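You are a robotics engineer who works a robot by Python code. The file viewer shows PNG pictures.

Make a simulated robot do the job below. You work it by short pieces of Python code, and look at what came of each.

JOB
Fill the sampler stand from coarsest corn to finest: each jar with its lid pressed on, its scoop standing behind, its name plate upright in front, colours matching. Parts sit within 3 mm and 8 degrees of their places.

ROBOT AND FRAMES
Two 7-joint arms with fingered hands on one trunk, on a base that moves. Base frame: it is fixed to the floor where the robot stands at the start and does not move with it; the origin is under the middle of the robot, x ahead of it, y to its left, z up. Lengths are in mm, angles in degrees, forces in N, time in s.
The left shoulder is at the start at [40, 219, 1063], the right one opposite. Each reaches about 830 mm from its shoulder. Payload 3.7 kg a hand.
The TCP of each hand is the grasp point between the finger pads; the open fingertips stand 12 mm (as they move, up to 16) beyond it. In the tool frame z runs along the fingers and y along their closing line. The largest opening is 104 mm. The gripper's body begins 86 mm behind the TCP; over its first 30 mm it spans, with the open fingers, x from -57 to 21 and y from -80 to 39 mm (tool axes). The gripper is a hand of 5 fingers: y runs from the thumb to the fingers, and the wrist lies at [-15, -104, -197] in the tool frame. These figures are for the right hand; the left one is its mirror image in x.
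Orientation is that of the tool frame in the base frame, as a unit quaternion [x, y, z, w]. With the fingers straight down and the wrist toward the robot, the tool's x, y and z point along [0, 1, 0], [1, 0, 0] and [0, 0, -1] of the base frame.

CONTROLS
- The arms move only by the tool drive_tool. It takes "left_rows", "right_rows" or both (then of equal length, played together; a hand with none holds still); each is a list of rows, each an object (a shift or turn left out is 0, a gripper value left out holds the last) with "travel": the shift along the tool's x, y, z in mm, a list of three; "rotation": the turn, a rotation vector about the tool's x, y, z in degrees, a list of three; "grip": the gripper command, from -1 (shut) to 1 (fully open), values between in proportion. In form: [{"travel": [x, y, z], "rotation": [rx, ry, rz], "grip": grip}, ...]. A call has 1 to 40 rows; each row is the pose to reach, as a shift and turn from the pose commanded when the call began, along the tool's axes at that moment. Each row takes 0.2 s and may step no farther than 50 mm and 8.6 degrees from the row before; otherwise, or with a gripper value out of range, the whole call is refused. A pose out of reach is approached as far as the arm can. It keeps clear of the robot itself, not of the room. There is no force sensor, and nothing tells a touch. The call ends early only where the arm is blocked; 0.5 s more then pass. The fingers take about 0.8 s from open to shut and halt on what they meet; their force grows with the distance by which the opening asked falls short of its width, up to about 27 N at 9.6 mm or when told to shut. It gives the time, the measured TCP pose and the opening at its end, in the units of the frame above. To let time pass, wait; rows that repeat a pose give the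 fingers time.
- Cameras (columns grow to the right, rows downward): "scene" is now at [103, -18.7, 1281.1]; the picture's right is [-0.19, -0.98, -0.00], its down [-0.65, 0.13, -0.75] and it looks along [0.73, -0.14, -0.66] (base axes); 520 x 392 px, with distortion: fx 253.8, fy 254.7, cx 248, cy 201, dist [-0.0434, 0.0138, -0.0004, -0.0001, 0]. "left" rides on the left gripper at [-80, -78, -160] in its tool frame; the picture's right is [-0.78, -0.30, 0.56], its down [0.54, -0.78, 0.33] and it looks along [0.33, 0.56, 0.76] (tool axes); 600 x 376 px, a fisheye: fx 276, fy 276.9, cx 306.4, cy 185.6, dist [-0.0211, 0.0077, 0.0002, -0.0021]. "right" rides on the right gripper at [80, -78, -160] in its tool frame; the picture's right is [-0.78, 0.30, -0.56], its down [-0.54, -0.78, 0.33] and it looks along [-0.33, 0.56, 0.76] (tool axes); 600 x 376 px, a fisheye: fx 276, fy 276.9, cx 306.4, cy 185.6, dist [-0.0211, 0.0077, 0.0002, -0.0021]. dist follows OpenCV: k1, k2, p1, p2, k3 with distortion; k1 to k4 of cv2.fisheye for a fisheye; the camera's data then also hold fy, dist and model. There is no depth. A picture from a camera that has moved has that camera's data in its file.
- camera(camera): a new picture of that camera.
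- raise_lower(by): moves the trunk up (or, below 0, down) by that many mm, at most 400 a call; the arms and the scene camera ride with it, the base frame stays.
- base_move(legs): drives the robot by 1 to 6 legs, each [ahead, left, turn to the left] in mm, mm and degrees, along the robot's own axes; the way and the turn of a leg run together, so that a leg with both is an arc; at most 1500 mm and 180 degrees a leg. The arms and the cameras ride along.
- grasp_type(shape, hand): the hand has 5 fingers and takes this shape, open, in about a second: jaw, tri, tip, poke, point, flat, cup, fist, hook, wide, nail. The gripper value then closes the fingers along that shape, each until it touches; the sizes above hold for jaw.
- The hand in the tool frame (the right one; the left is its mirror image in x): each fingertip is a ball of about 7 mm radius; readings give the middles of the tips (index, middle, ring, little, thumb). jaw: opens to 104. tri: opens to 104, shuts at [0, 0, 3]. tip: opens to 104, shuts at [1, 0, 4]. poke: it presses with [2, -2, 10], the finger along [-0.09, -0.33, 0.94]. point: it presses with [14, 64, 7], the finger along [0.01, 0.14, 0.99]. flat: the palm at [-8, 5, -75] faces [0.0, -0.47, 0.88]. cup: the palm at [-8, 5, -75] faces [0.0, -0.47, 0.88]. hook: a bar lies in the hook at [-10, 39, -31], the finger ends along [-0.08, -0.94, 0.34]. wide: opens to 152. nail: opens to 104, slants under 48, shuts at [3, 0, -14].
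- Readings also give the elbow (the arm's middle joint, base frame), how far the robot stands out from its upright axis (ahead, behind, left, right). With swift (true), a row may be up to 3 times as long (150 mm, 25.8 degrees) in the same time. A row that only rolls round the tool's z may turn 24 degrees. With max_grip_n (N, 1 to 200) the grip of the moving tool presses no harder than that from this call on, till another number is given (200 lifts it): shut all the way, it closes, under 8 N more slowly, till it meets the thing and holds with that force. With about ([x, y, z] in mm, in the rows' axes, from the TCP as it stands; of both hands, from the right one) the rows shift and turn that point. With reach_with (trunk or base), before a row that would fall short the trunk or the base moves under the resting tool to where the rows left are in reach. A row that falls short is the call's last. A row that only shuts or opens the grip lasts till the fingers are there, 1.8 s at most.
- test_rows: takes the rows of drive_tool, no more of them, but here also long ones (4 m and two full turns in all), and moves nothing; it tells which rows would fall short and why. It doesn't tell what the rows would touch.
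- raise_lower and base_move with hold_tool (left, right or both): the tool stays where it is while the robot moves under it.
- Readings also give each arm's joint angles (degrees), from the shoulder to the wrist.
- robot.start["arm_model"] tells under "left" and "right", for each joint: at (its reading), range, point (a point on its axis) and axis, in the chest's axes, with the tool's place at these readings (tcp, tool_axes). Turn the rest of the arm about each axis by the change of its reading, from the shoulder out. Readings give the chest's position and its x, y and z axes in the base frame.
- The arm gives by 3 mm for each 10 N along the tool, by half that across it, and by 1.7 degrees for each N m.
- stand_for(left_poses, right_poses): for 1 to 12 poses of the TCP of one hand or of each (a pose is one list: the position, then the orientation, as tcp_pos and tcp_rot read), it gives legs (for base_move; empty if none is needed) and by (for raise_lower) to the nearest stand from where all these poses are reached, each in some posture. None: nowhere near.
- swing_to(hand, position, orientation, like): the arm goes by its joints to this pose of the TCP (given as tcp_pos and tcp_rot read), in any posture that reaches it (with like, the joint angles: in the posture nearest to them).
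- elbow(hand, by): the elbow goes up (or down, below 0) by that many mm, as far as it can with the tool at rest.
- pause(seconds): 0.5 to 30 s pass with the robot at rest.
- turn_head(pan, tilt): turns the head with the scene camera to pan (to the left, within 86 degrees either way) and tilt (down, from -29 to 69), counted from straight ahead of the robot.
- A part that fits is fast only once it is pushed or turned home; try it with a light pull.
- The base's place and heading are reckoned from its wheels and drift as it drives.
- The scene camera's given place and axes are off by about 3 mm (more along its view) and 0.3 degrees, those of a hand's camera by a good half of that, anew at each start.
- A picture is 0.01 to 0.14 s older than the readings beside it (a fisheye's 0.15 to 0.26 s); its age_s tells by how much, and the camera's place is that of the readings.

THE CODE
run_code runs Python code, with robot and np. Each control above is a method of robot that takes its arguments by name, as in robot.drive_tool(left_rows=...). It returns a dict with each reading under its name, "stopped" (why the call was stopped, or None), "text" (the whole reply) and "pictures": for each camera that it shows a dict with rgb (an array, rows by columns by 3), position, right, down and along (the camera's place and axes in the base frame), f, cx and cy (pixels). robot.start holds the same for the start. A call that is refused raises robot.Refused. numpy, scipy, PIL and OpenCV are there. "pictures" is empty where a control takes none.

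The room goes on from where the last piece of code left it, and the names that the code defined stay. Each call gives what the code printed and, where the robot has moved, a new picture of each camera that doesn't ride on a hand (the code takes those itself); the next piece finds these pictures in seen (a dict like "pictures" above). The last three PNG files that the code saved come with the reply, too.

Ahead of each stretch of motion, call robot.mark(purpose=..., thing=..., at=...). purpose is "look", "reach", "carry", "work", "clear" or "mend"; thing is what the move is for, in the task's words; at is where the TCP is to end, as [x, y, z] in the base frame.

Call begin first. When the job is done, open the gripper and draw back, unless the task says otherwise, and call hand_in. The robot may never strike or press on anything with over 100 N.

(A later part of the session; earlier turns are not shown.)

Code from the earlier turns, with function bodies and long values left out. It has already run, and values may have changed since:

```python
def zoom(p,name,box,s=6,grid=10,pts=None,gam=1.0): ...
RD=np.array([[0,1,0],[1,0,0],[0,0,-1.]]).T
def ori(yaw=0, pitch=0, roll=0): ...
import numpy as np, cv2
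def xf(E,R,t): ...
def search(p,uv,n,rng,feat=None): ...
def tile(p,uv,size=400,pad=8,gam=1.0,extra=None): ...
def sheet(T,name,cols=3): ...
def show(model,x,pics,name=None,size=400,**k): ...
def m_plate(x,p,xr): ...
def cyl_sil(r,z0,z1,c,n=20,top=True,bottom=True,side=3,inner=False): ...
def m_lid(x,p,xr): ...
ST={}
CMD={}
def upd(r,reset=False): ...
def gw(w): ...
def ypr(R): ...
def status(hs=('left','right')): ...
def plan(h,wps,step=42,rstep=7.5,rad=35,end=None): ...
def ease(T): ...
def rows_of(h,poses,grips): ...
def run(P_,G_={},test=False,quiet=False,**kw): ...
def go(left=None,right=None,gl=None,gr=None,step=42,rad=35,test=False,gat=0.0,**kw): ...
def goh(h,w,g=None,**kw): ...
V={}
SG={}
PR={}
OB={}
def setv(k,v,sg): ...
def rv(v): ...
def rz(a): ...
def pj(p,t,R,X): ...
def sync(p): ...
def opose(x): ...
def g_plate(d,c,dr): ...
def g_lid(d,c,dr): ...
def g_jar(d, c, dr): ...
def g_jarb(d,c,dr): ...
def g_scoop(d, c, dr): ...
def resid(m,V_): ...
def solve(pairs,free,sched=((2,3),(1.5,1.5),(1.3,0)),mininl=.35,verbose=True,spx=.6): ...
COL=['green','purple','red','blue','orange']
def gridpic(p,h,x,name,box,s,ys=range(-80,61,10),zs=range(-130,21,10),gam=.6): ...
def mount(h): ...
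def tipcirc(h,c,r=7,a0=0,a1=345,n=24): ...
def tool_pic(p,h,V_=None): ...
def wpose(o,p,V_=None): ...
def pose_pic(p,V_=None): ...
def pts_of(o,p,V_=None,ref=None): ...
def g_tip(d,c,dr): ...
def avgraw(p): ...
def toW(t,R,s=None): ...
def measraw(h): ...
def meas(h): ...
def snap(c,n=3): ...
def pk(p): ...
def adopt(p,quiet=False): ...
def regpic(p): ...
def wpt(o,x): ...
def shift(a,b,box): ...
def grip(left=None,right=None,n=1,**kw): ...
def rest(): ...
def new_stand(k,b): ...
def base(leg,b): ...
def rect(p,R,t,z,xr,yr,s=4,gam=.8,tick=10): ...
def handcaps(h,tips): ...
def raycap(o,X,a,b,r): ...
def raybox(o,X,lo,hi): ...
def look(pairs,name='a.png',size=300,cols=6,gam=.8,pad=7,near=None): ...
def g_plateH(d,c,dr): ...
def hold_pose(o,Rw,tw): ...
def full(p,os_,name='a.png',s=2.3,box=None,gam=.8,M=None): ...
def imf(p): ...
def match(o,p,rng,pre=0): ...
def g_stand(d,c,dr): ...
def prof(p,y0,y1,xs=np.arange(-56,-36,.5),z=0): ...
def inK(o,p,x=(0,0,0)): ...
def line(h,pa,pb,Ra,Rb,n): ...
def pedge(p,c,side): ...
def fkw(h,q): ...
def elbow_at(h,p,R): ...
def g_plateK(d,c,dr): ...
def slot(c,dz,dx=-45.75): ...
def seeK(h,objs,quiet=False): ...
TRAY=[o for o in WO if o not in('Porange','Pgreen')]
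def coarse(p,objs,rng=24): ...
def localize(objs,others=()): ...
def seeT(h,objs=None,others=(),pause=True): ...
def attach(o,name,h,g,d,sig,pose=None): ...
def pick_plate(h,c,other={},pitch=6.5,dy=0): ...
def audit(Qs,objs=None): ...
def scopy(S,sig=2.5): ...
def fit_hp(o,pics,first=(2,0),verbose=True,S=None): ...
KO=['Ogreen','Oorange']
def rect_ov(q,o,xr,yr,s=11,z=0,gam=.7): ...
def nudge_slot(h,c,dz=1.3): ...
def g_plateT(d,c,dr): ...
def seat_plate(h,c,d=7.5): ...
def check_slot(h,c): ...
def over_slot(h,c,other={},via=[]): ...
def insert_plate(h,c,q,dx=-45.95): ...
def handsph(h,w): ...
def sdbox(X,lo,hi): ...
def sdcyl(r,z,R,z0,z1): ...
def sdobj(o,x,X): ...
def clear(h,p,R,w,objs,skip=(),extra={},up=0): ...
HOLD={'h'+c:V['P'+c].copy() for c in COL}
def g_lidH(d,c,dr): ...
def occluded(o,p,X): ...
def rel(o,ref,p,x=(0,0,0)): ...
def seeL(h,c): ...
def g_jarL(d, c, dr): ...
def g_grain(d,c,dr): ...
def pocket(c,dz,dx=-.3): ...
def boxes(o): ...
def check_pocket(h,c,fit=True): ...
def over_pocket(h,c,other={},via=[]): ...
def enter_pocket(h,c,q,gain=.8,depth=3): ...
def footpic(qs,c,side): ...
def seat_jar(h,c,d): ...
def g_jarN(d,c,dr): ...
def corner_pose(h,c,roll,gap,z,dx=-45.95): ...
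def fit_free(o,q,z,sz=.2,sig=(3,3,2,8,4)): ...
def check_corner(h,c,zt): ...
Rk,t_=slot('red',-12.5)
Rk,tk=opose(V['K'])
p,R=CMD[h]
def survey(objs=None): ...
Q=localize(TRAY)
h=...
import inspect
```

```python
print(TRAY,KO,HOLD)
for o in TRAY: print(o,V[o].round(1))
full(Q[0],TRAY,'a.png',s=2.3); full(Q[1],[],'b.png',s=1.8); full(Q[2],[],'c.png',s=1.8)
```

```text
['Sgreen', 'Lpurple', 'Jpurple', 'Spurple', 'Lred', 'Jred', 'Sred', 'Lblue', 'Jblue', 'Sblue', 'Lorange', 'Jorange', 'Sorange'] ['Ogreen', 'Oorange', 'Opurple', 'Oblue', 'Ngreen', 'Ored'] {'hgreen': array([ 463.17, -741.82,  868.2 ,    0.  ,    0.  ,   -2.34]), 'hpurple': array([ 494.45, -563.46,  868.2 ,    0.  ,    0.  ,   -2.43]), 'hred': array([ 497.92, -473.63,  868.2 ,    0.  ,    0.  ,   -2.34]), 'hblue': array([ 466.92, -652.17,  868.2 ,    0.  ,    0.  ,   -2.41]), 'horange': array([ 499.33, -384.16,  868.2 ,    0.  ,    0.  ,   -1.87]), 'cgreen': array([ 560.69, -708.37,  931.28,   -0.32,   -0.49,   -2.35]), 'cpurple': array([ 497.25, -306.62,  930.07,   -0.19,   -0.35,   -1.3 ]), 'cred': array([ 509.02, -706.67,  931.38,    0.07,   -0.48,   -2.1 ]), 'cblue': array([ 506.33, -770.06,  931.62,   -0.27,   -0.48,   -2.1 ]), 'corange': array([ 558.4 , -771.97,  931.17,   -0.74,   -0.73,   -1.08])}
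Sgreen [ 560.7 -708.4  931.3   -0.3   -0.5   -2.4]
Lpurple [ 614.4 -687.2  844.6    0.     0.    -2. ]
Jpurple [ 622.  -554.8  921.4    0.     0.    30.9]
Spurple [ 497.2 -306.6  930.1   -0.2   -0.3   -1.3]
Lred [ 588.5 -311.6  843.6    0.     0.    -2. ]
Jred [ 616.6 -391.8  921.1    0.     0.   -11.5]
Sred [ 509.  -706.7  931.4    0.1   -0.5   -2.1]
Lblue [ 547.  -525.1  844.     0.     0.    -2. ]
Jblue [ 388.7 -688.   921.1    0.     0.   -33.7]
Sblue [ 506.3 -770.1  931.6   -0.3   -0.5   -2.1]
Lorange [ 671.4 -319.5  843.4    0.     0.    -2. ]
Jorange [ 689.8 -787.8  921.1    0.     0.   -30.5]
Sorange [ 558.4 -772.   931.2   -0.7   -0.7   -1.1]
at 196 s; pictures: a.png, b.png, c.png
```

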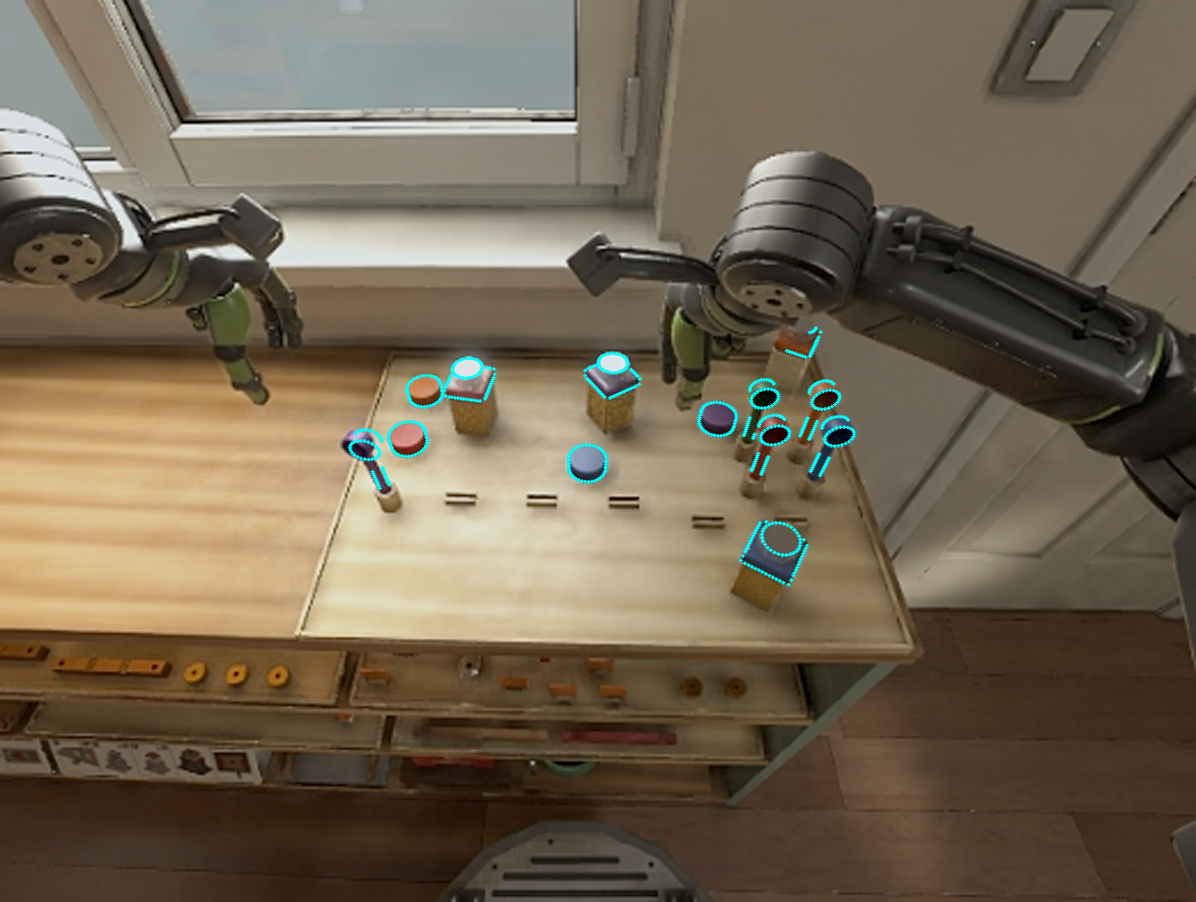

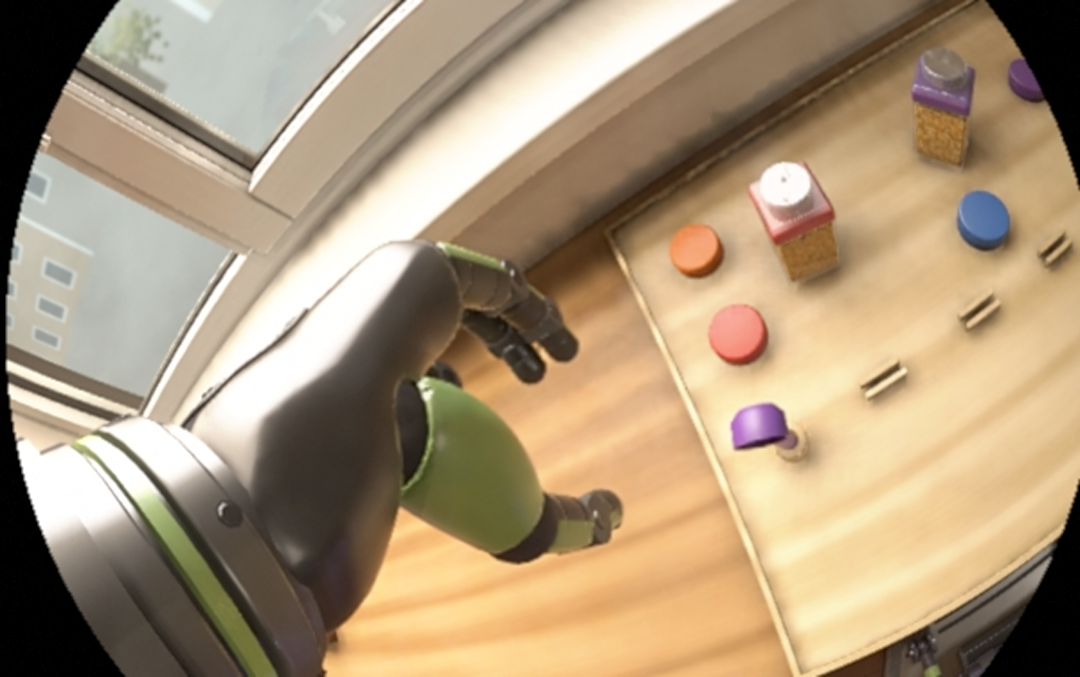

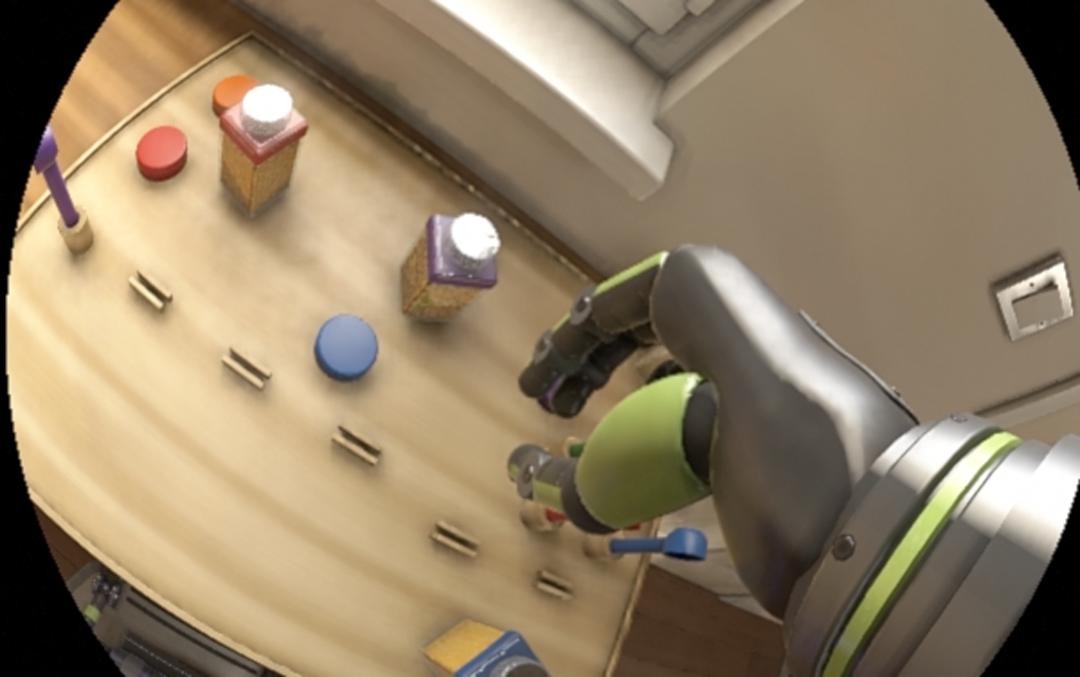

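```python
for h,c,ys in (('left','red',range(-50,-10,5)),('right','purple',range(50,100,5))):
    for y in ys:
        R=ori(y); p=np.r_[V['L'+c][:2],842.6]-.5*R[:,1]
        print(h,y,clear(h,p,R,53,TRAY,('L'+c,),HOLD,up=120),elbow_at(h,p,R))
for h,c,ys in (('left','red',(-20,-11.5,0)),('right','purple',(20,31,45))):
    for y in ys:
        R=ori(y); p=np.r_[V['J'+c][:2],925]
        print(h,y,clear(h,p,R,53,TRAY,('L'+c,'J'+c),HOLD,up=60),elbow_at(h,p,R))
print(ST['left_elbow'],ST['right_elbow'],ST['robot x, y, heading'])
for y in (-240,-150,-60):
    print(y,elbow_at('left',[500,y,1020],ori(0)),elbow_at('left',[450,y,1020],ori(20)))
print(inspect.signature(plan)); print(V['HLgreen'],V['HJgreen'],V['d_lid'],V['d_jarL'],V['d_jar'],V['d_scoop'])
```

```text
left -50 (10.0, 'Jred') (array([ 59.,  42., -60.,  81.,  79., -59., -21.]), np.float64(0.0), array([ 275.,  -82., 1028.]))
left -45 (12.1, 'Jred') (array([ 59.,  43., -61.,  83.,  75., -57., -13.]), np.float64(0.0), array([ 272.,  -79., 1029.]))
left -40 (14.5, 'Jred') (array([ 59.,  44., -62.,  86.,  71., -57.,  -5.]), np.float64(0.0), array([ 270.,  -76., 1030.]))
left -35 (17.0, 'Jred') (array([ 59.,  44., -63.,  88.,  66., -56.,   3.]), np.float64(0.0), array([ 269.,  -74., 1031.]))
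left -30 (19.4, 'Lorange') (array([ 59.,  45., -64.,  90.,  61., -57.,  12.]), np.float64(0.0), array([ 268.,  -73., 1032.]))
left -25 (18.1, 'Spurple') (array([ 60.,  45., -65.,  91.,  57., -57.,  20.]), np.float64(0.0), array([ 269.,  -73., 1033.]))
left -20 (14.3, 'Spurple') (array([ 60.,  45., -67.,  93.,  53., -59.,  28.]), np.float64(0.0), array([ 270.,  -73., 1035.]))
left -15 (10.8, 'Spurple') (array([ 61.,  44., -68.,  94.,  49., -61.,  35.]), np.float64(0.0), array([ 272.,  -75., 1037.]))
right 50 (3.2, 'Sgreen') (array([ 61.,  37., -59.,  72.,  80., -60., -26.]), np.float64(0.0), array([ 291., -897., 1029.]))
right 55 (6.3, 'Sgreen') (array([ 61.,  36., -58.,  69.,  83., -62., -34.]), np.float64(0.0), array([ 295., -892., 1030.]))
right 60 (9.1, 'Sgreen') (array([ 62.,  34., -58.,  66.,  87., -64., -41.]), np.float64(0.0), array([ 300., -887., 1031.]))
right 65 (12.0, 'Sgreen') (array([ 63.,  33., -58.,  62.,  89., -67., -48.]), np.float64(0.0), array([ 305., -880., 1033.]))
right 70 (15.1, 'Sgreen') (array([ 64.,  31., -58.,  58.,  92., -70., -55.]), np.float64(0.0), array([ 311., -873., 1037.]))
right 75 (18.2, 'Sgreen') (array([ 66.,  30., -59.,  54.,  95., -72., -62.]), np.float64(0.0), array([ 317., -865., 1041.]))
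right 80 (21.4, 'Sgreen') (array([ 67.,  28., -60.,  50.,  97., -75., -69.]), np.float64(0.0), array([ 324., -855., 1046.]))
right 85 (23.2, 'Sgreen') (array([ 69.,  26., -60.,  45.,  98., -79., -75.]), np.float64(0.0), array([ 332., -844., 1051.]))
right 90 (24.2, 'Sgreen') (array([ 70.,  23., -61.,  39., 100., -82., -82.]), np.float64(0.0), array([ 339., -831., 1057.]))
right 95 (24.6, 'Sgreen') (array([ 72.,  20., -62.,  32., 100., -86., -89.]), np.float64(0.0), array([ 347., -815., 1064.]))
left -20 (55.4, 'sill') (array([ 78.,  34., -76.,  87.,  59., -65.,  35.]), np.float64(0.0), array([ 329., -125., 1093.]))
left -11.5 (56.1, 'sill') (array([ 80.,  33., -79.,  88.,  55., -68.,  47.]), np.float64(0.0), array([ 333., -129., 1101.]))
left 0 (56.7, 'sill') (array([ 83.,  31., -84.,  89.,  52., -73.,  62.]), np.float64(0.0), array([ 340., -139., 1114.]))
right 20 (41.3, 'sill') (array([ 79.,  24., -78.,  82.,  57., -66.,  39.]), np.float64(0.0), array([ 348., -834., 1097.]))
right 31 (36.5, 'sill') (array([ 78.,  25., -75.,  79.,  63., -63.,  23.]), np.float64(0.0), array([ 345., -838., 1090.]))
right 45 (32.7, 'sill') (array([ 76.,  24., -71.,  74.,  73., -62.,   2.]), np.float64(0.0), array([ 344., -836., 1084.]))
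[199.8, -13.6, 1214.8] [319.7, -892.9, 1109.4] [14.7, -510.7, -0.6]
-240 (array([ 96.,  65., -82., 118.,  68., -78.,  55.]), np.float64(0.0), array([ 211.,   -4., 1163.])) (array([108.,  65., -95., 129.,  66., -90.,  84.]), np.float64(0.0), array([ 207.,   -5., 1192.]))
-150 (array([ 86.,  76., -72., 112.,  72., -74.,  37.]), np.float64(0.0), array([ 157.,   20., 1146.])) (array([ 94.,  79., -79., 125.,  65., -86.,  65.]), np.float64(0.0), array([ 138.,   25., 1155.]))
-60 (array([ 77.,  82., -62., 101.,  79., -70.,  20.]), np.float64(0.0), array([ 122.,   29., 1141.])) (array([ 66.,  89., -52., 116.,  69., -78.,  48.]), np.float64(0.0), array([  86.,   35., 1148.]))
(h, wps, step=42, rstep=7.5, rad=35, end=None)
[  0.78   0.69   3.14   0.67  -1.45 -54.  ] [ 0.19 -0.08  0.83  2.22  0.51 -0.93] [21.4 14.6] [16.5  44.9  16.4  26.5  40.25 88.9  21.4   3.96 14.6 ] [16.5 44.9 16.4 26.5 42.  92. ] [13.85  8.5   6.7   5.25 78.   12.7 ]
at 196 s; pictures: none, as the robot has not moved
```

```python
def pclear(h,wps,w,skip=(),objs=None,hold=None,rad=35,n=40):
    F=plan(h,wps,rad=rad); out=[]
    for u in np.linspace(0,1,n):
        p,R=F[0](u); c=clear(h,p,R,w,TRAY if objs is None else objs,skip,HOLD if hold is None else hold); out.append((c[0],c[1],round(u,2)))
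    return min(out)
RL=ori(-30); pL=np.r_[V['Lred'][:2],842.6]-.5*RL[:,1]
RR=ori(70); pR=np.r_[V['Lpurple'][:2],842.6]-.5*RR[:,1]
WL=[(pL+[0,0,135],RL),(pL+[0,0,26],RL)]; WR=[(pR+[0,0,142],RR),(pR+[0,0,26],RR)]
print(pclear('left',WL,54,('Lred',)),pclear('right',WR,54,('Lpurple',)))
print(go(left=WL,right=WR,test=True)['text'])
```

```text
(19.6, 'Jred', np.float64(0.97)) (15.0, 'Sgreen', np.float64(1.0))
every row is in reach
left fingertips at the last pose, as now bent (base frame): [[608.0, -334.0, 864.0], [617.0, -318.0, 864.0], [589.0, -284.0, 923.0], [593.0, -274.0, 930.0], [552.0, -292.0, 865.0]]
right fingertips at the last pose, as now bent (base frame): [[608.0, -667.0, 865.0], [624.0, -673.0, 865.0], [633.0, -700.0, 924.0], [643.0, -705.0, 932.0], [606.0, -702.0, 866.0]]
at 196 s; pictures: scene
```

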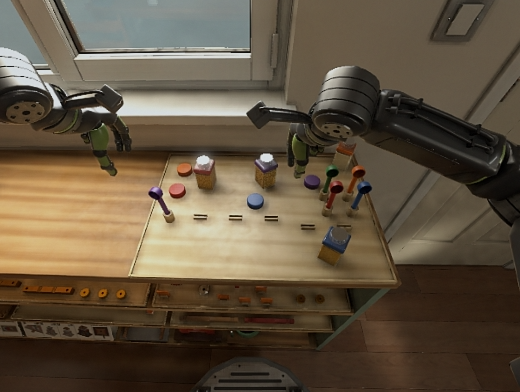

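```python
robot.mark(purpose='reach',thing='purple lid and red lid',at=pR.tolist())
go(left=WL,right=WR,gl=gw(53),gr=gw(53),step=38)
qL=seeT('left'); qR=seeT('right',pause=False)
adopt(qL); adopt(qR)
for o,q in (('Lred',qL),('Lpurple',qR)):
    old=V[o].copy(); m=match(o,q,1.5); print(o,m and (m['inl'],m['vis'].sum()))
full(qL,TRAY,'a.png',s=2); full(qR,TRAY,'b.png',s=2)
```

```text
left tcp [ 588.7 -310.2  868.6] ypr [-29.9  -0.2   0.4] err [0.6 1.2 0. ] [ 0.4 -0.   0.1] w 54.0 q [93, 48, -109, 93, 76, -38, 24] t 199.5
right tcp [ 613.4 -687.1  868.2] ypr [69.8 -0.1 -0.1] err [-0.9  0.6 -0.4] [-0.1 -0.1 -0.2] w 52.6 q [67, 33, -60, 62, 93, -70, -51] t 199.5
  pairs 4 inl 0.92 pic corr [ 0.4 -0.4 -0.1  0.   0.1 -0.1]
  pairs 5 inl 0.77 pic corr [-0.4 -1.5 -0.3 -0.   0.1  0. ]
left true tcp [ 588.8 -310.5  869.1] ypr [-29.9  -0.1   0.2] vs cmd [0.8 0.9 0.5] [0.3 0.  0.1]
right true tcp [ 612.9 -686.3  868.9] ypr [69.8 -0.1 -0.3] vs cmd [-1.4  1.3  0.3] [-0.2 -0.2 -0.2]
Lred (1.0, np.int64(39))
Lpurple None
at 200 s; pictures: scene, a.png, b.png
```

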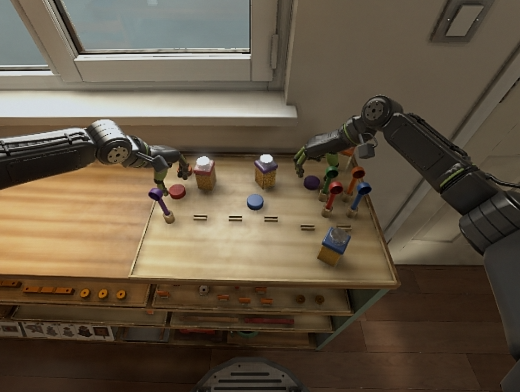

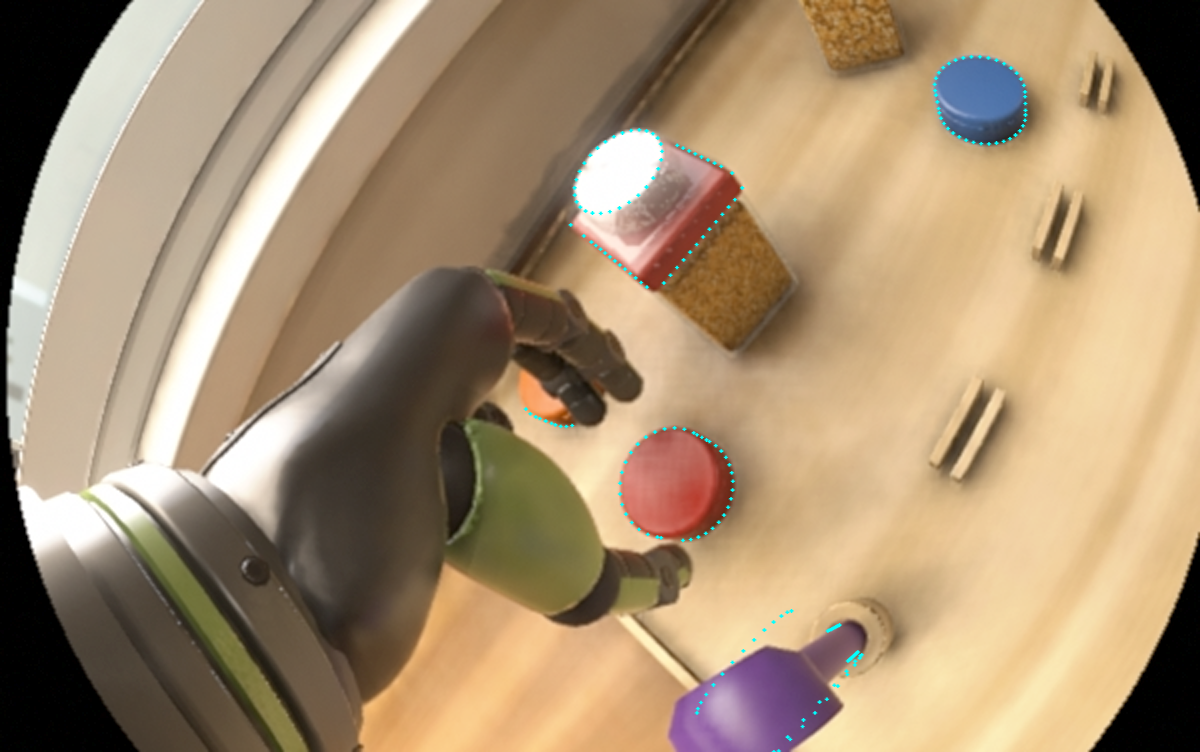

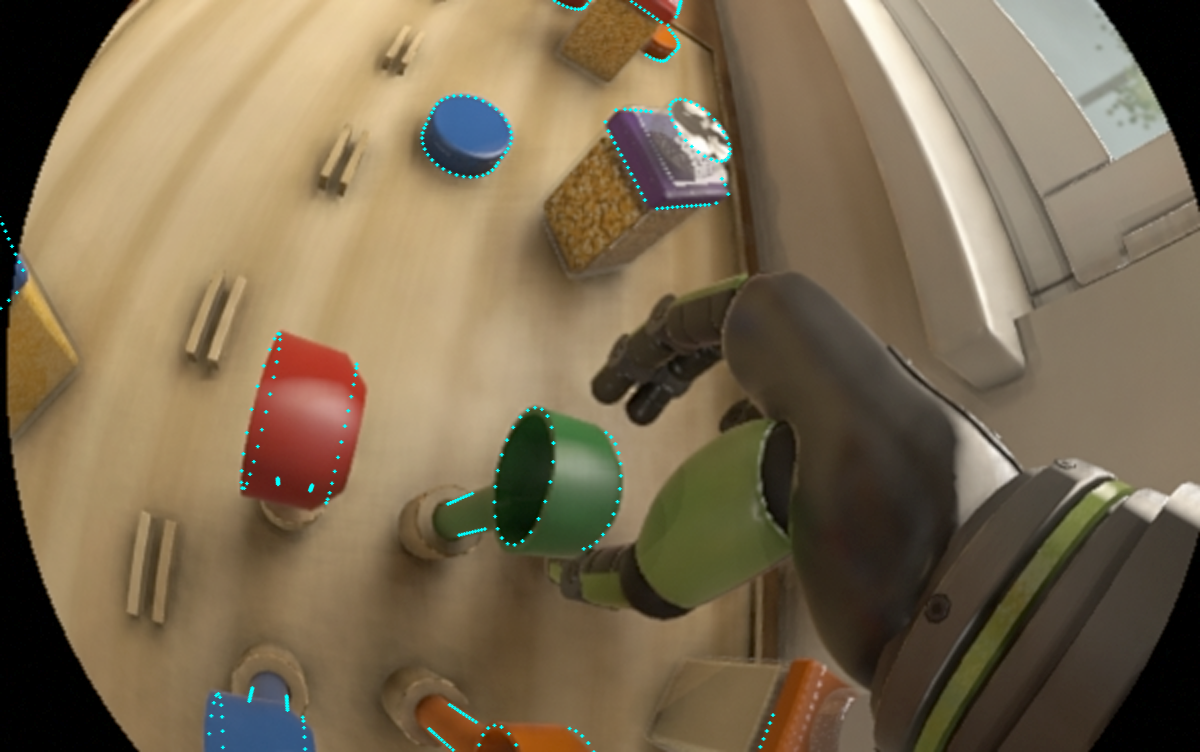

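```python
RL=CMD['left'][1]; RR=CMD['right'][1]
RL=ori(-30); RR=ori(70)
run({'left':[(pL+[0,0,14],RL),(pL+[0,0,4],RL),(pL,RL)],'right':[(pR+[0,0,14],RR),(pR+[0,0,4],RR),(pR,RR)]})
grip(left=-1,right=-1,max_grip_n=25)
attach('Lred','HLred','left',g_lidH,'d_lid',[.8,.8,.7,1,1.2,0])
attach('Lpurple','HLpurple','right',g_lidH,'d_lid',[.8,.8,.7,1,1.2,0])
print(V['HLred'],V['HLpurple'])
RJR=ori(31); pJR=np.r_[V['Jpurple'][:2],V['Jpurple'][2]+21]
RJL=ori(-11.5); pJL=np.r_[V['Jred'][:2],V['Jred'][2]+21]
WR=[(pR+[0,0,128],RR),(pJR+[0,-25,32],RJR),(pJR,RJR)]
WL=[(pL+[0,0,110],RL),(np.array([600,-255,985.]),ori(-20))]
print(pclear('left',WL,43,rad=25),pclear('right',WR,43,('Jpurple',),rad=25))
print(go(left=WL,right=WR,test=True,rad=25)['text'])
```

```text
left tcp [ 588.  -310.9  840.9] ypr [-30.5  -0.1  -0.1] err [-0.1  0.4 -1.7] [-0.1  0.1 -0.5] w 54.0 q [90, 47, -110, 91, 75, -34, 24] t 201.0
right tcp [ 615.  -688.7  841.8] ypr [70.2  0.1  0. ] err [ 0.7 -1.  -0.8] [ 0.1 -0.   0.2] w 52.6 q [65, 32, -60, 59, 93, -69, -55] t 201.0
left tcp [ 588.2 -311.2  841.2] ypr [-30.5  -0.1  -0.1] err [ 0.1  0.2 -1.4] [-0.1  0.1 -0.5] w 33.5 q [90, 47, -110, 91, 75, -34, 24] t 202.5
right tcp [ 615.1 -688.9  841.9] ypr [70.2  0.1  0. ] err [ 0.8 -1.2 -0.7] [ 0.1 -0.   0.2] w 31.1 q [65, 32, -60, 59, 93, -69, -55] t 202.5
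  tips left [[-9.5, 24.2, 3.9], [8.7, 23.1, 3.2], [-0.3, -25.2, 2.1]]
  tips right [[9.5, 23.3, 4.5], [-7.7, 23.4, 3.4], [0.4, -25.7, 3.5]]
[ 0.5   0.    1.02  0.    0.   28.  ] [  0.5   -0.     1.97   0.     0.   -72.  ]
(20.6, 'Jred', np.float64(0.0)) (15.6, 'Sgreen', np.float64(0.05))
every row is in reach
left fingertips at the last pose, as now bent (base frame): [[613.0, -270.0, 980.0], [618.0, -253.0, 981.0], [594.0, -227.0, 1044.0], [598.0, -217.0, 1050.0], [570.0, -245.0, 982.0]]
right fingertips at the last pose, as now bent (base frame): [[634.0, -533.0, 939.0], [643.0, -549.0, 939.0], [626.0, -579.0, 1004.0], [632.0, -589.0, 1009.0], [597.0, -568.0, 940.0]]
at 203 s; pictures: scene
```

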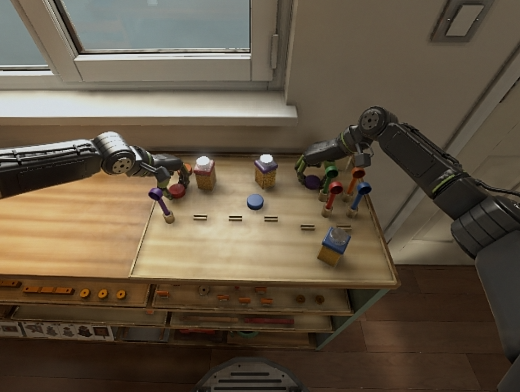

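```python
robot.mark(purpose='carry',thing='purple lid',at=pJR.tolist())
go(left=WL,right=WR,rad=25,step=34)
qR=seeL('right','purple'); adopt(qR)
qL=seeT('left',others=['HLred'],pause=False); solve([('HLred',qL)],['HLred'],sched=((2.5,0),(1.3,0)),mininl=0,verbose=0); print(V['HLred'].round(1),solve.M[0]['inl']); adopt(qL)
full(qL,['HLred'],'b.png',box=(275,170,390,290),s=6)
```

```text
left tcp [ 598.8 -253.9  984.3] ypr [-20.4   0.   -0.2] err [-1.2  1.1 -0.7] [-0.2  0.  -0.4] w 33.5 q [105, 54, -106, 93, 86, -52, 22] t 205.4
right tcp [ 623.1 -555.2  942.7] ypr [31.3 -0.3 -0. ] err [ 1.2 -0.5  0.3] [-0.1  0.2  0.3] w 30.8 q [78, 24, -71, 80, 63, -67, 22] t 205.4
  pairs 4 inl 0.93 pic corr [-0.3 -1.1  0.4  0.1 -0.1 -0.1]
follow [1.5 0.4 0.1] in hand [  0.3   0.7   2.8  -1.3  -0.9 -72. ] rel [1.66 0.99 9.26] [-0.6 -1.2  0. ] jar inl {'Jpurple': 0.92}
right true tcp [ 623.5 -554.4  942.5] ypr [31.4 -0.2  0.1] vs cmd [1.5 0.4 0.1] [0.  0.3 0.4]
  pairs 4 inl 0.87 pic corr [ 0.  -0.6  0.1 -0.1  0.  -0.1]
[ 0.5 -0.8  2.4  1.1 -1.5 28. ] 0.6949152542372882
left true tcp [ 598.8 -253.9  984. ] ypr [-20.3   0.   -0.1] vs cmd [-1.2  1.1 -1. ] [-0.1  0.  -0.3]
at 206 s; pictures: scene, a.png, b.png
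```

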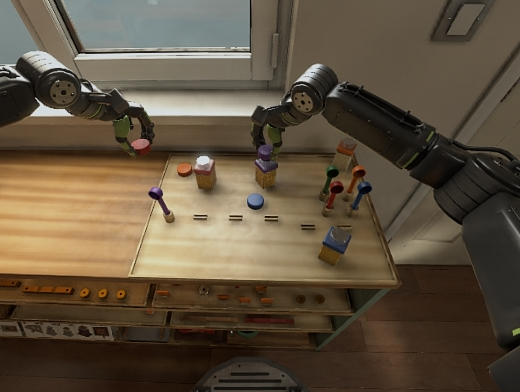

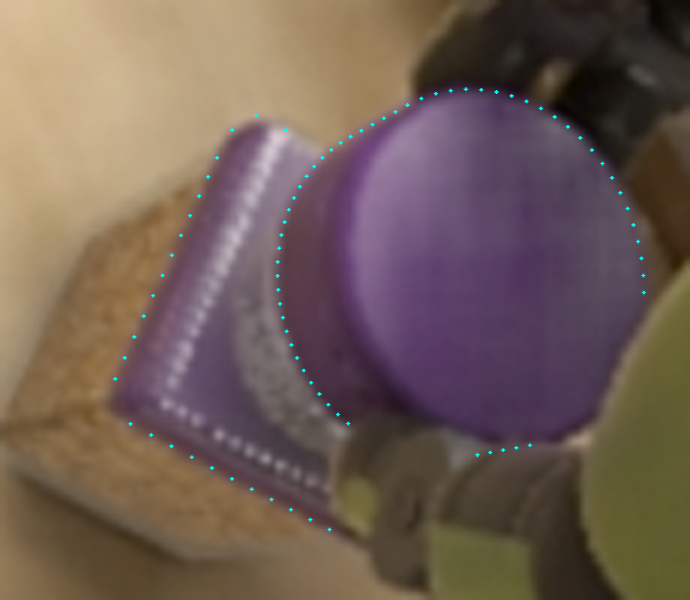

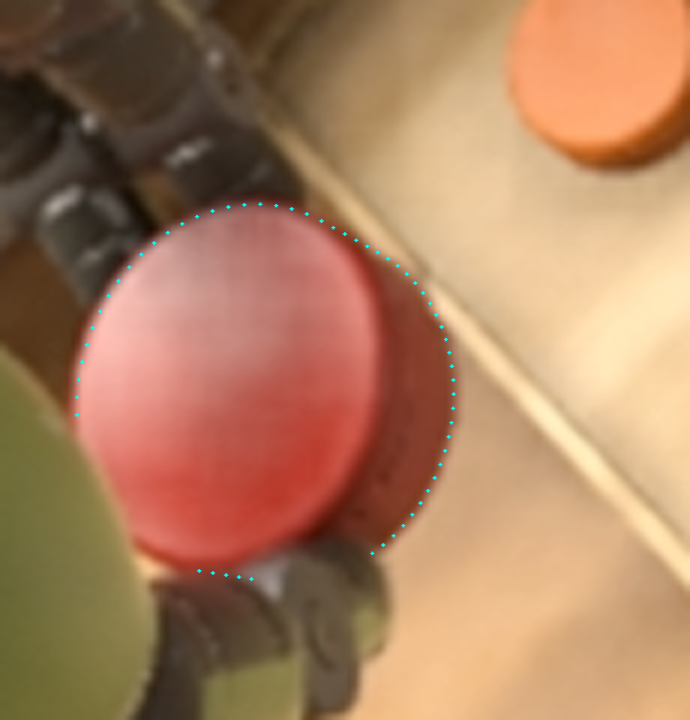

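```python
def lid_on(h,c,q,gain=.8):
    d,a=rel('HL'+c,'J'+c,q,(0,0,-14.6)); p,R=CMD[h]; e=np.r_[-d[:2]*gain,0]; z=d[2]
    robot.mark(purpose='carry',thing=c+' lid',at=(p+e+[0,0,-z-5]).tolist())
    run({h:[(p+e+[0,0,min(0,5-z)],R),(p+e+[0,0,1.5-z],R),(p+e+[0,0,-2-z],R),(p+e+[0,0,-5-z],R)]},quiet=True)
    return seeL(h,c)
qR=lid_on('right','purple',qR)
```

```text
pairs 4 inl 0.93 pic corr [ 0.5 -0.5 -0.2  0.  -0.1 -0.1]
follow [ 0.1 -0.   0.3] in hand [  0.5   0.5   2.7  -1.2  -0.9 -72. ] rel [ 0.77  0.14 -4.77] [-0.6 -1.1  0. ] jar inl {'Jpurple': 0.91}
at 208 s; pictures: scene, a.png
```

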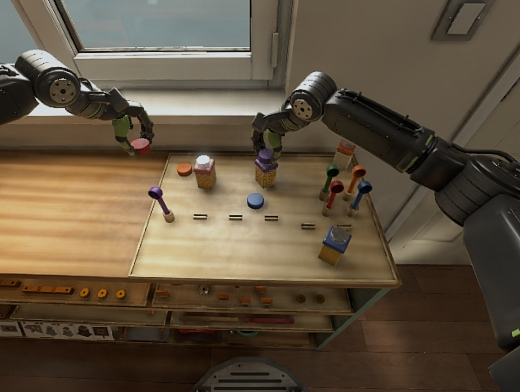

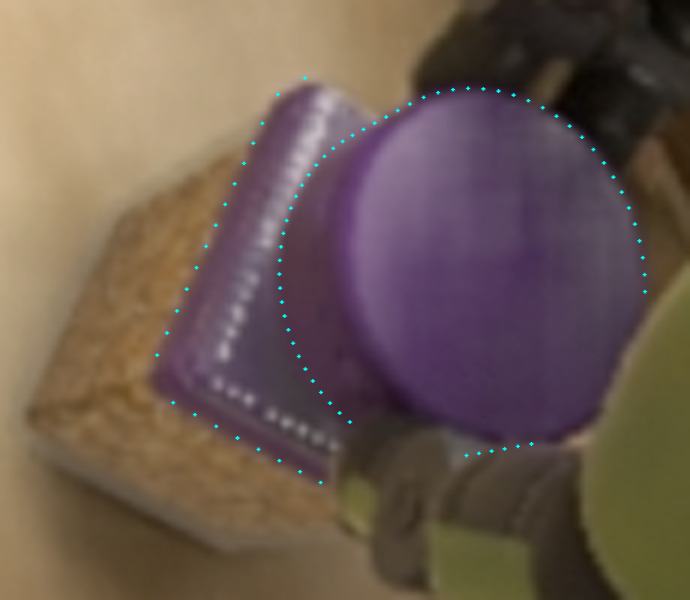

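```python
def lid_press(h,c,d=16.5):
    p,R=CMD[h]; robot.mark(purpose='work',thing=c+' lid',at=(p+[0,0,-7]).tolist())
    run({h:[(p+[0,0,-d*k],R) for k in (.25,.5,.75,1)]},quiet=True)
    return seeL(h,c)
qR=lid_press('right','purple'); POSE_P=tool_pic(qR,'right')
```

```text
pairs 4 inl 0.84 pic corr [ 0.5 -0.4  0.1  0.1 -0.1 -0. ]
follow [-0.1 -0.4  9.6] in hand [  0.9   0.2   2.8  -1.3  -0.8 -72. ] rel [  1.08  -0.28 -11.8 ] [-0.4 -1.7  0. ] jar inl {'Jpurple': 0.6}
at 209 s; pictures: scene, a.png
```

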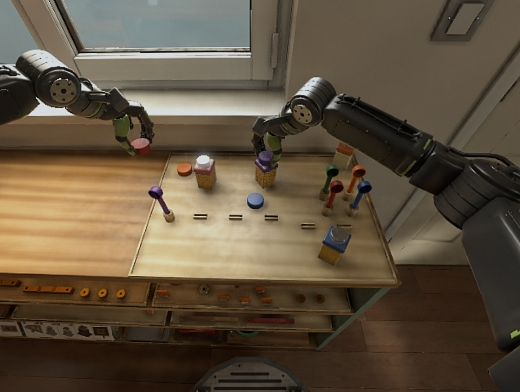

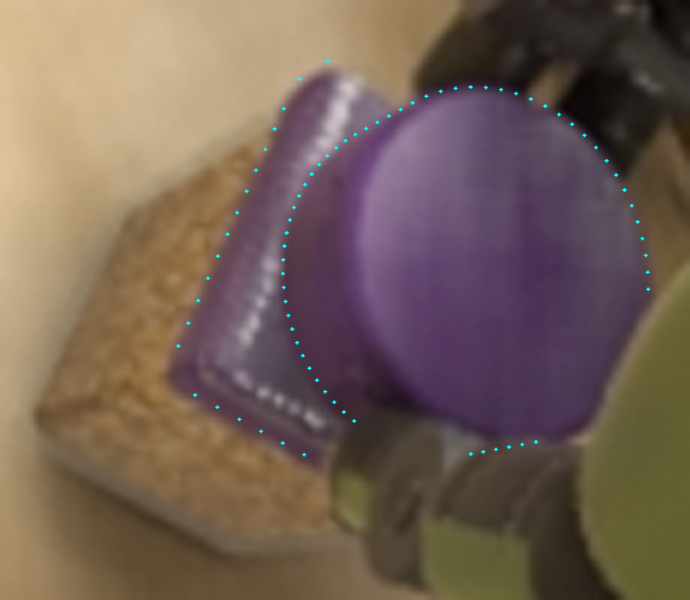

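```python
def lid_pull(h,c,pose,d=16):
    p,R=CMD[h]; robot.mark(purpose='work',thing=c+' lid',at=(p+[0,0,d]).tolist())
    run({h:[(p+[0,0,d*k],R) for k in (.35,.65,.85,1)]},quiet=True)
    o='HJ'+c; attach('J'+c,o,h,g_jarL,'d_jarL',[1.5,1.5,.7,2,2,2],pose=pose); v0=V[o].copy()
    q=seeT(h,others=[o]); solve([(o,q)],[o],sched=((2.5,0),(1.3,0)),mininl=0,verbose=0)
    print('hand rose',(tool_pic(q,h)[0]-pose[0]).round(1),'jar in hand',v0.round(1),'->',V[o].round(1),'inl',solve.M[0]['inl'])
    full(q,[o],box=(275,190,390,290) if h=='left' else (222,190,337,290),s=6); return q
qR=lid_pull('right','purple',POSE_P)
```

```text
pairs 3 inl 0.93 pic corr [-0.2 -0.1 -0.5  0.1 -0.1 -0. ]
hand rose [-0.9 -1.6  6.3] jar in hand [ 0.4  0.7  0.  -0.   0.4 -0.4] -> [-0.6  0.7  0.7 -0.6  0.1  0.1] inl 0.8526315789473684
at 211 s; pictures: scene, a.png
```

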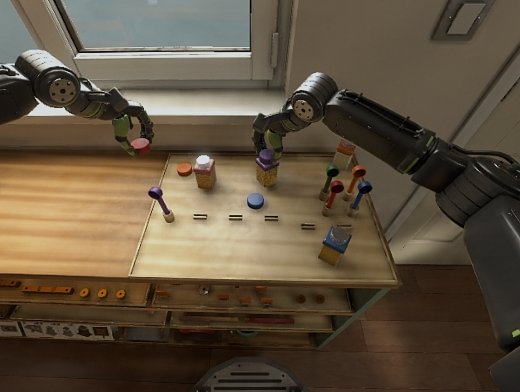

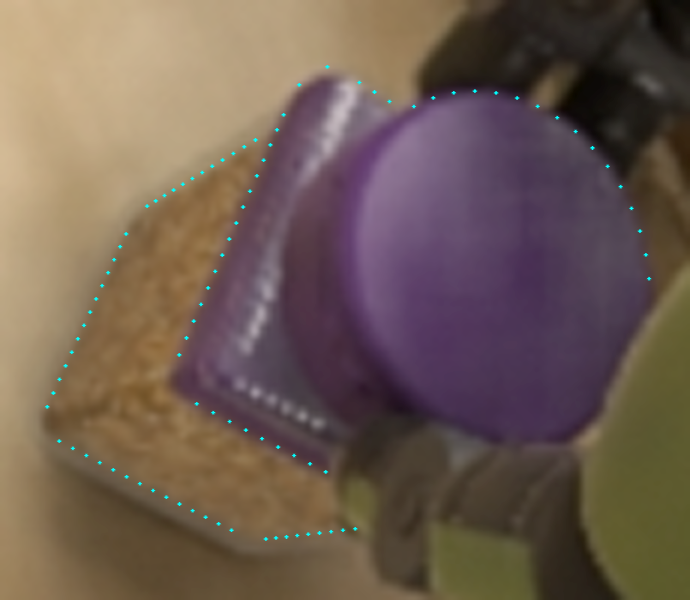

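```python
adopt(qR,True)
p,R=CMD['right']
WR=[(p+[-4,-12,45],ori(27)),(np.array([605,-625,1025.]),ori(10)),(np.array([598,-685,1060.]),ori(-2.5))]
RJL=ori(-11.5); pJL=np.r_[V['Jred'][:2],V['Jred'][2]+19]-RJL@RD.T@np.r_[V['HLred'][:2],0]
WL=[(pJL+[-3,25,28],ori(-13)),(pJL,RJL)]
print(pclear('left',WL,43,('Jred',),rad=25),pclear('right',WR,43,rad=25))
def sep(WL,WR,rad=25):
    FL=plan('left',WL,rad=rad)[0] if WL else (lambda u:CMD['left']); FR=plan('right',WR,rad=rad)[0] if WR else (lambda u:CMD['right']); out=[]
    for u in np.linspace(0,1,30):
        (a,A),(b,B)=FL(u),FR(u); out.append((round(np.linalg.norm(a+A@[-80,-78,-160]-b-B@[80,-78,-160])),round(np.linalg.norm((a-b)[:2]))))
    return min(out),min(o[1] for o in out)
print(sep(WL,WR))
print(go(left=WL,right=WR,test=True,rad=25)['text'][:60])
```

```text
(59.2, 'sill', np.float64(1.0)) (37.7, 'sill', np.float64(0.0))
((160, 274), 274)
every row is in reach
left fingertips at the last pose, as n
at 211 s; pictures: scene
```

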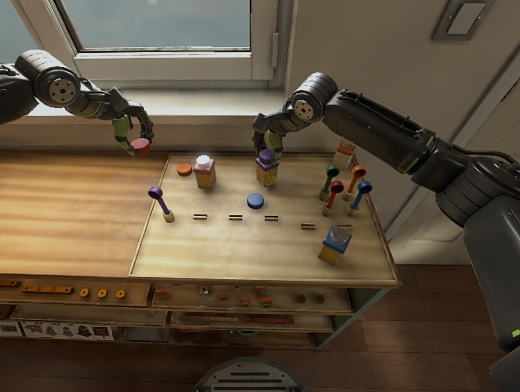

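```python
robot.mark(purpose='carry',thing='red lid and purple jar',at=pJL.tolist())
go(left=WL,right=WR,rad=25,step=30)
qL=seeL('left','red'); adopt(qL)
```

```text
left tcp [ 617.9 -391.9  941.6] ypr [-11.4  -0.    0. ] err [ 1.6 -1.   1.5] [0.  0.  0.1] w 32.8 q [102, 33, -109, 90, 69, -53, 58] t 213.1
right tcp [ 597.3 -685.3 1060.1] ypr [-2.4 -0.1  0.2] err [-0.7 -0.3  0.1] [0.2 0.1 0.1] w 30.7 q [89, 38, -67, 93, 60, -90, 51] t 213.1
  pairs 2 inl 0.86 pic corr [-0.2 -0.7 -0.3  0.   0.   0. ]
follow [ 2.1 -1.8  1.5] in hand [ 0.7 -0.5  1.9  1.1 -0.8 28. ] rel [ 2.56 -1.3   7.79] [ 0.8 -1.   0. ] jar inl {'Jred': 0.9}
left true tcp [ 618.4 -392.6  941.6] ypr [-11.5   0.   -0. ] vs cmd [ 2.1 -1.8  1.5] [-0. -0. -0.]
at 214 s; pictures: scene, a.png
```

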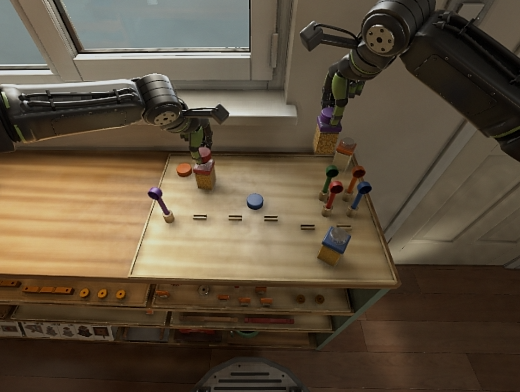

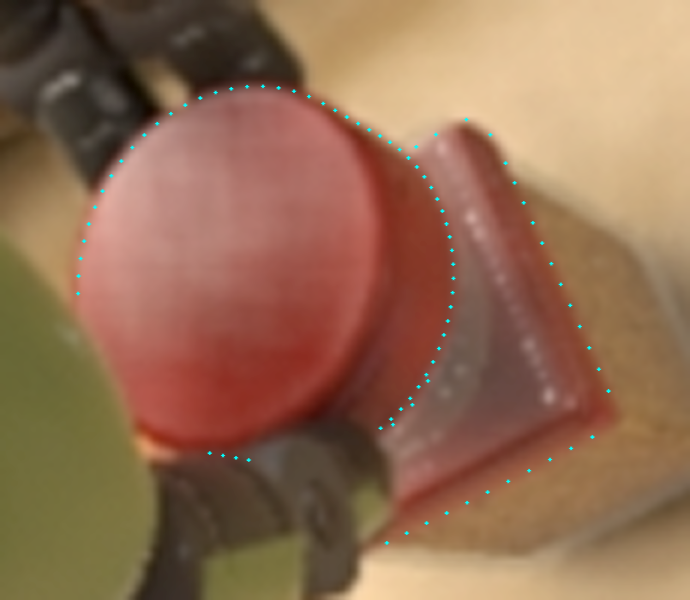

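```python
qL=lid_on('left','red',qL,gain=.75)
```

```text
pairs 2 inl 0.82 pic corr [-1.  -1.4 -0.8  0.1  0.1  0.2]
follow [0.1 0.3 0.1] in hand [-0.  -0.4  1.6  0.6 -1.2 28. ] rel [ 0.1   0.08 -5.17] [ 0.4 -1.2  0. ] jar inl {'Jred': 0.92}
at 215 s; pictures: scene, a.png
```

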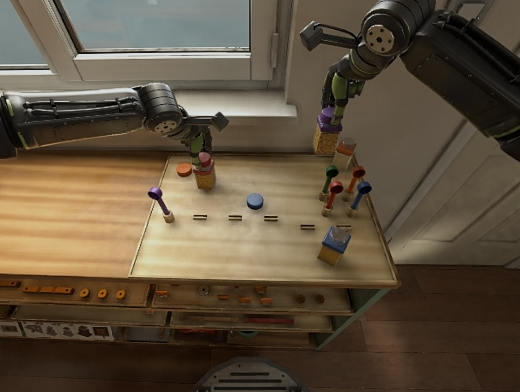

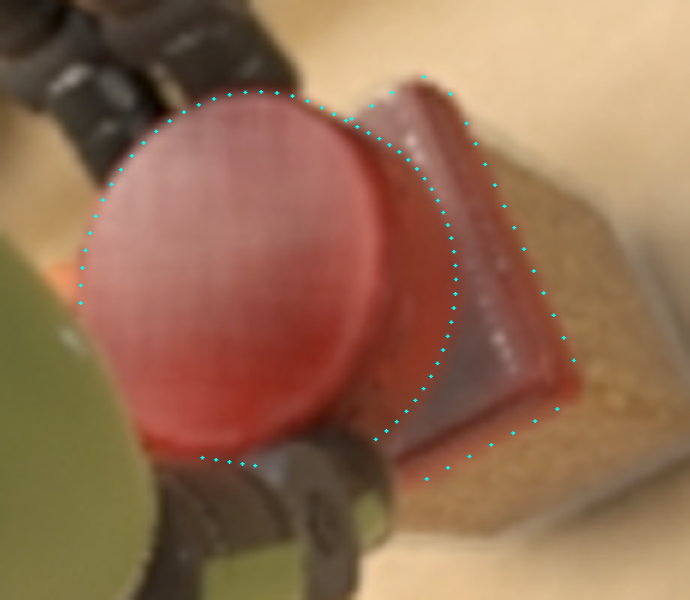

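```python
qL=lid_press('left','red',16.3); POSE_R=tool_pic(qL,'left')
```

```text
pairs 2 inl 0.74 pic corr [-2.  -0.7 -1.1  0.1  0.   0.2]
follow [ 0.7 -0.  10.8] in hand [ 0.1 -0.2  1.8  1.1 -1.  28. ] rel [  1.05   0.09 -10.54] [ 0.8 -1.9  0. ] jar inl {'Jred': 0.77}
at 217 s; pictures: scene, a.png
```

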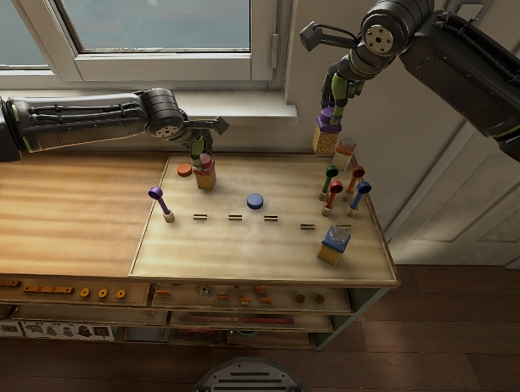

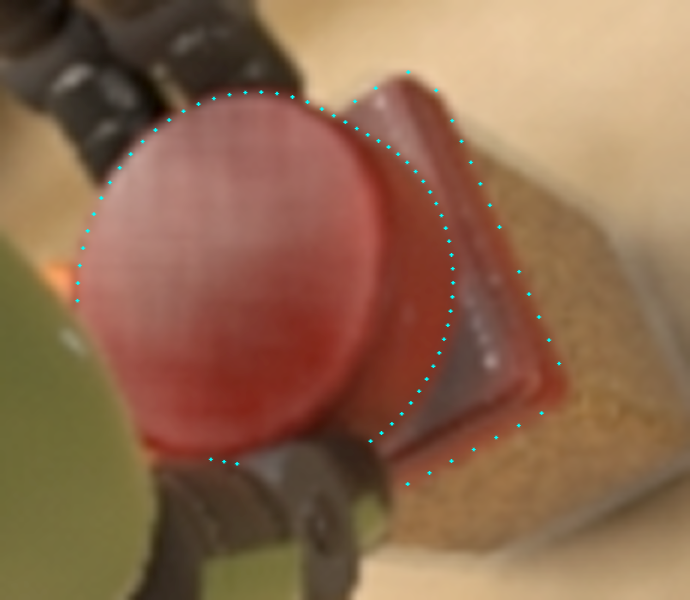

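```python
qL=lid_pull('left','red',POSE_R,17)
```

```text
pairs 1 inl 0.90 pic corr [ 0.1  0.3  0.3 -0.  -0.   0. ]
hand rose [-2.  -0.2  4.8] jar in hand [-0.6 -0.2 -2.3 -0.   0.7  0.1] -> [-0.6 -1.2 -1.5 -1.5  1.5  2. ] inl 0.8469387755102041
at 219 s; pictures: scene, a.png
```

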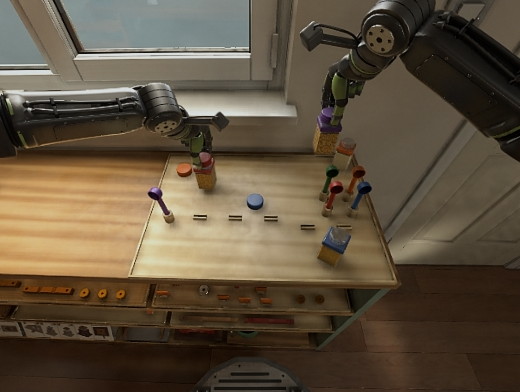

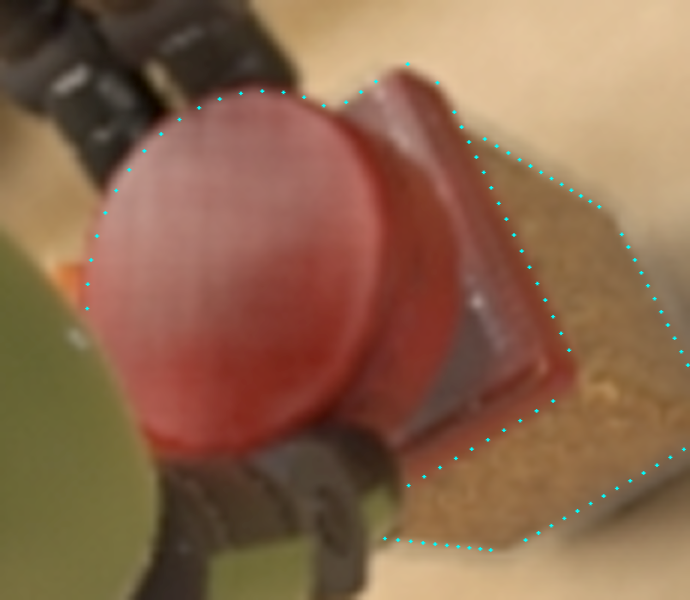

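```python
qs=snap('scene'); qs['objs']=list(TRAY)+['HJred','HJpurple']; qs['sib']={'left':qL,'right':snap('right')}
solve([(o,qs) for o in TRAY],[pk(qs)],verbose=0)
s0=SG['HJred'].copy(); v1=V['HJred'].copy(); p0=PR['HJred'].copy()
for z0 in (-2.3,-7):
    V['HJred']=v1.copy(); V['HJred'][2]=z0; PR['HJred']=V['HJred'].copy(); SG['HJred'][:]=[2,2,5,2,2,2]
    solve([('HJred',qL),('HJred',qs)],['HJred'],sched=((2.5,0),(2,0),(1.3,0)),mininl=0,verbose=0); print(z0,V['HJred'].round(1),[round(m['inl'],2) for m in solve.M])
V['HJred']=v1; PR['HJred']=p0; SG['HJred'][:]=s0
full(qs,['HJred'],'a.png',box=(170,135,240,205),s=10); full(qL,[],'b.png',box=(265,170,420,310),s=6)
```

```text
-2.3 [-1.4 -1.8  0.4 -1.3  1.2  2. ] [0.91, 0.88]
-7 [-1.3 -1.7 -0.2 -1.4  1.2  2. ] [0.86, 0.87]
at 219 s; pictures: a.png, b.png
```

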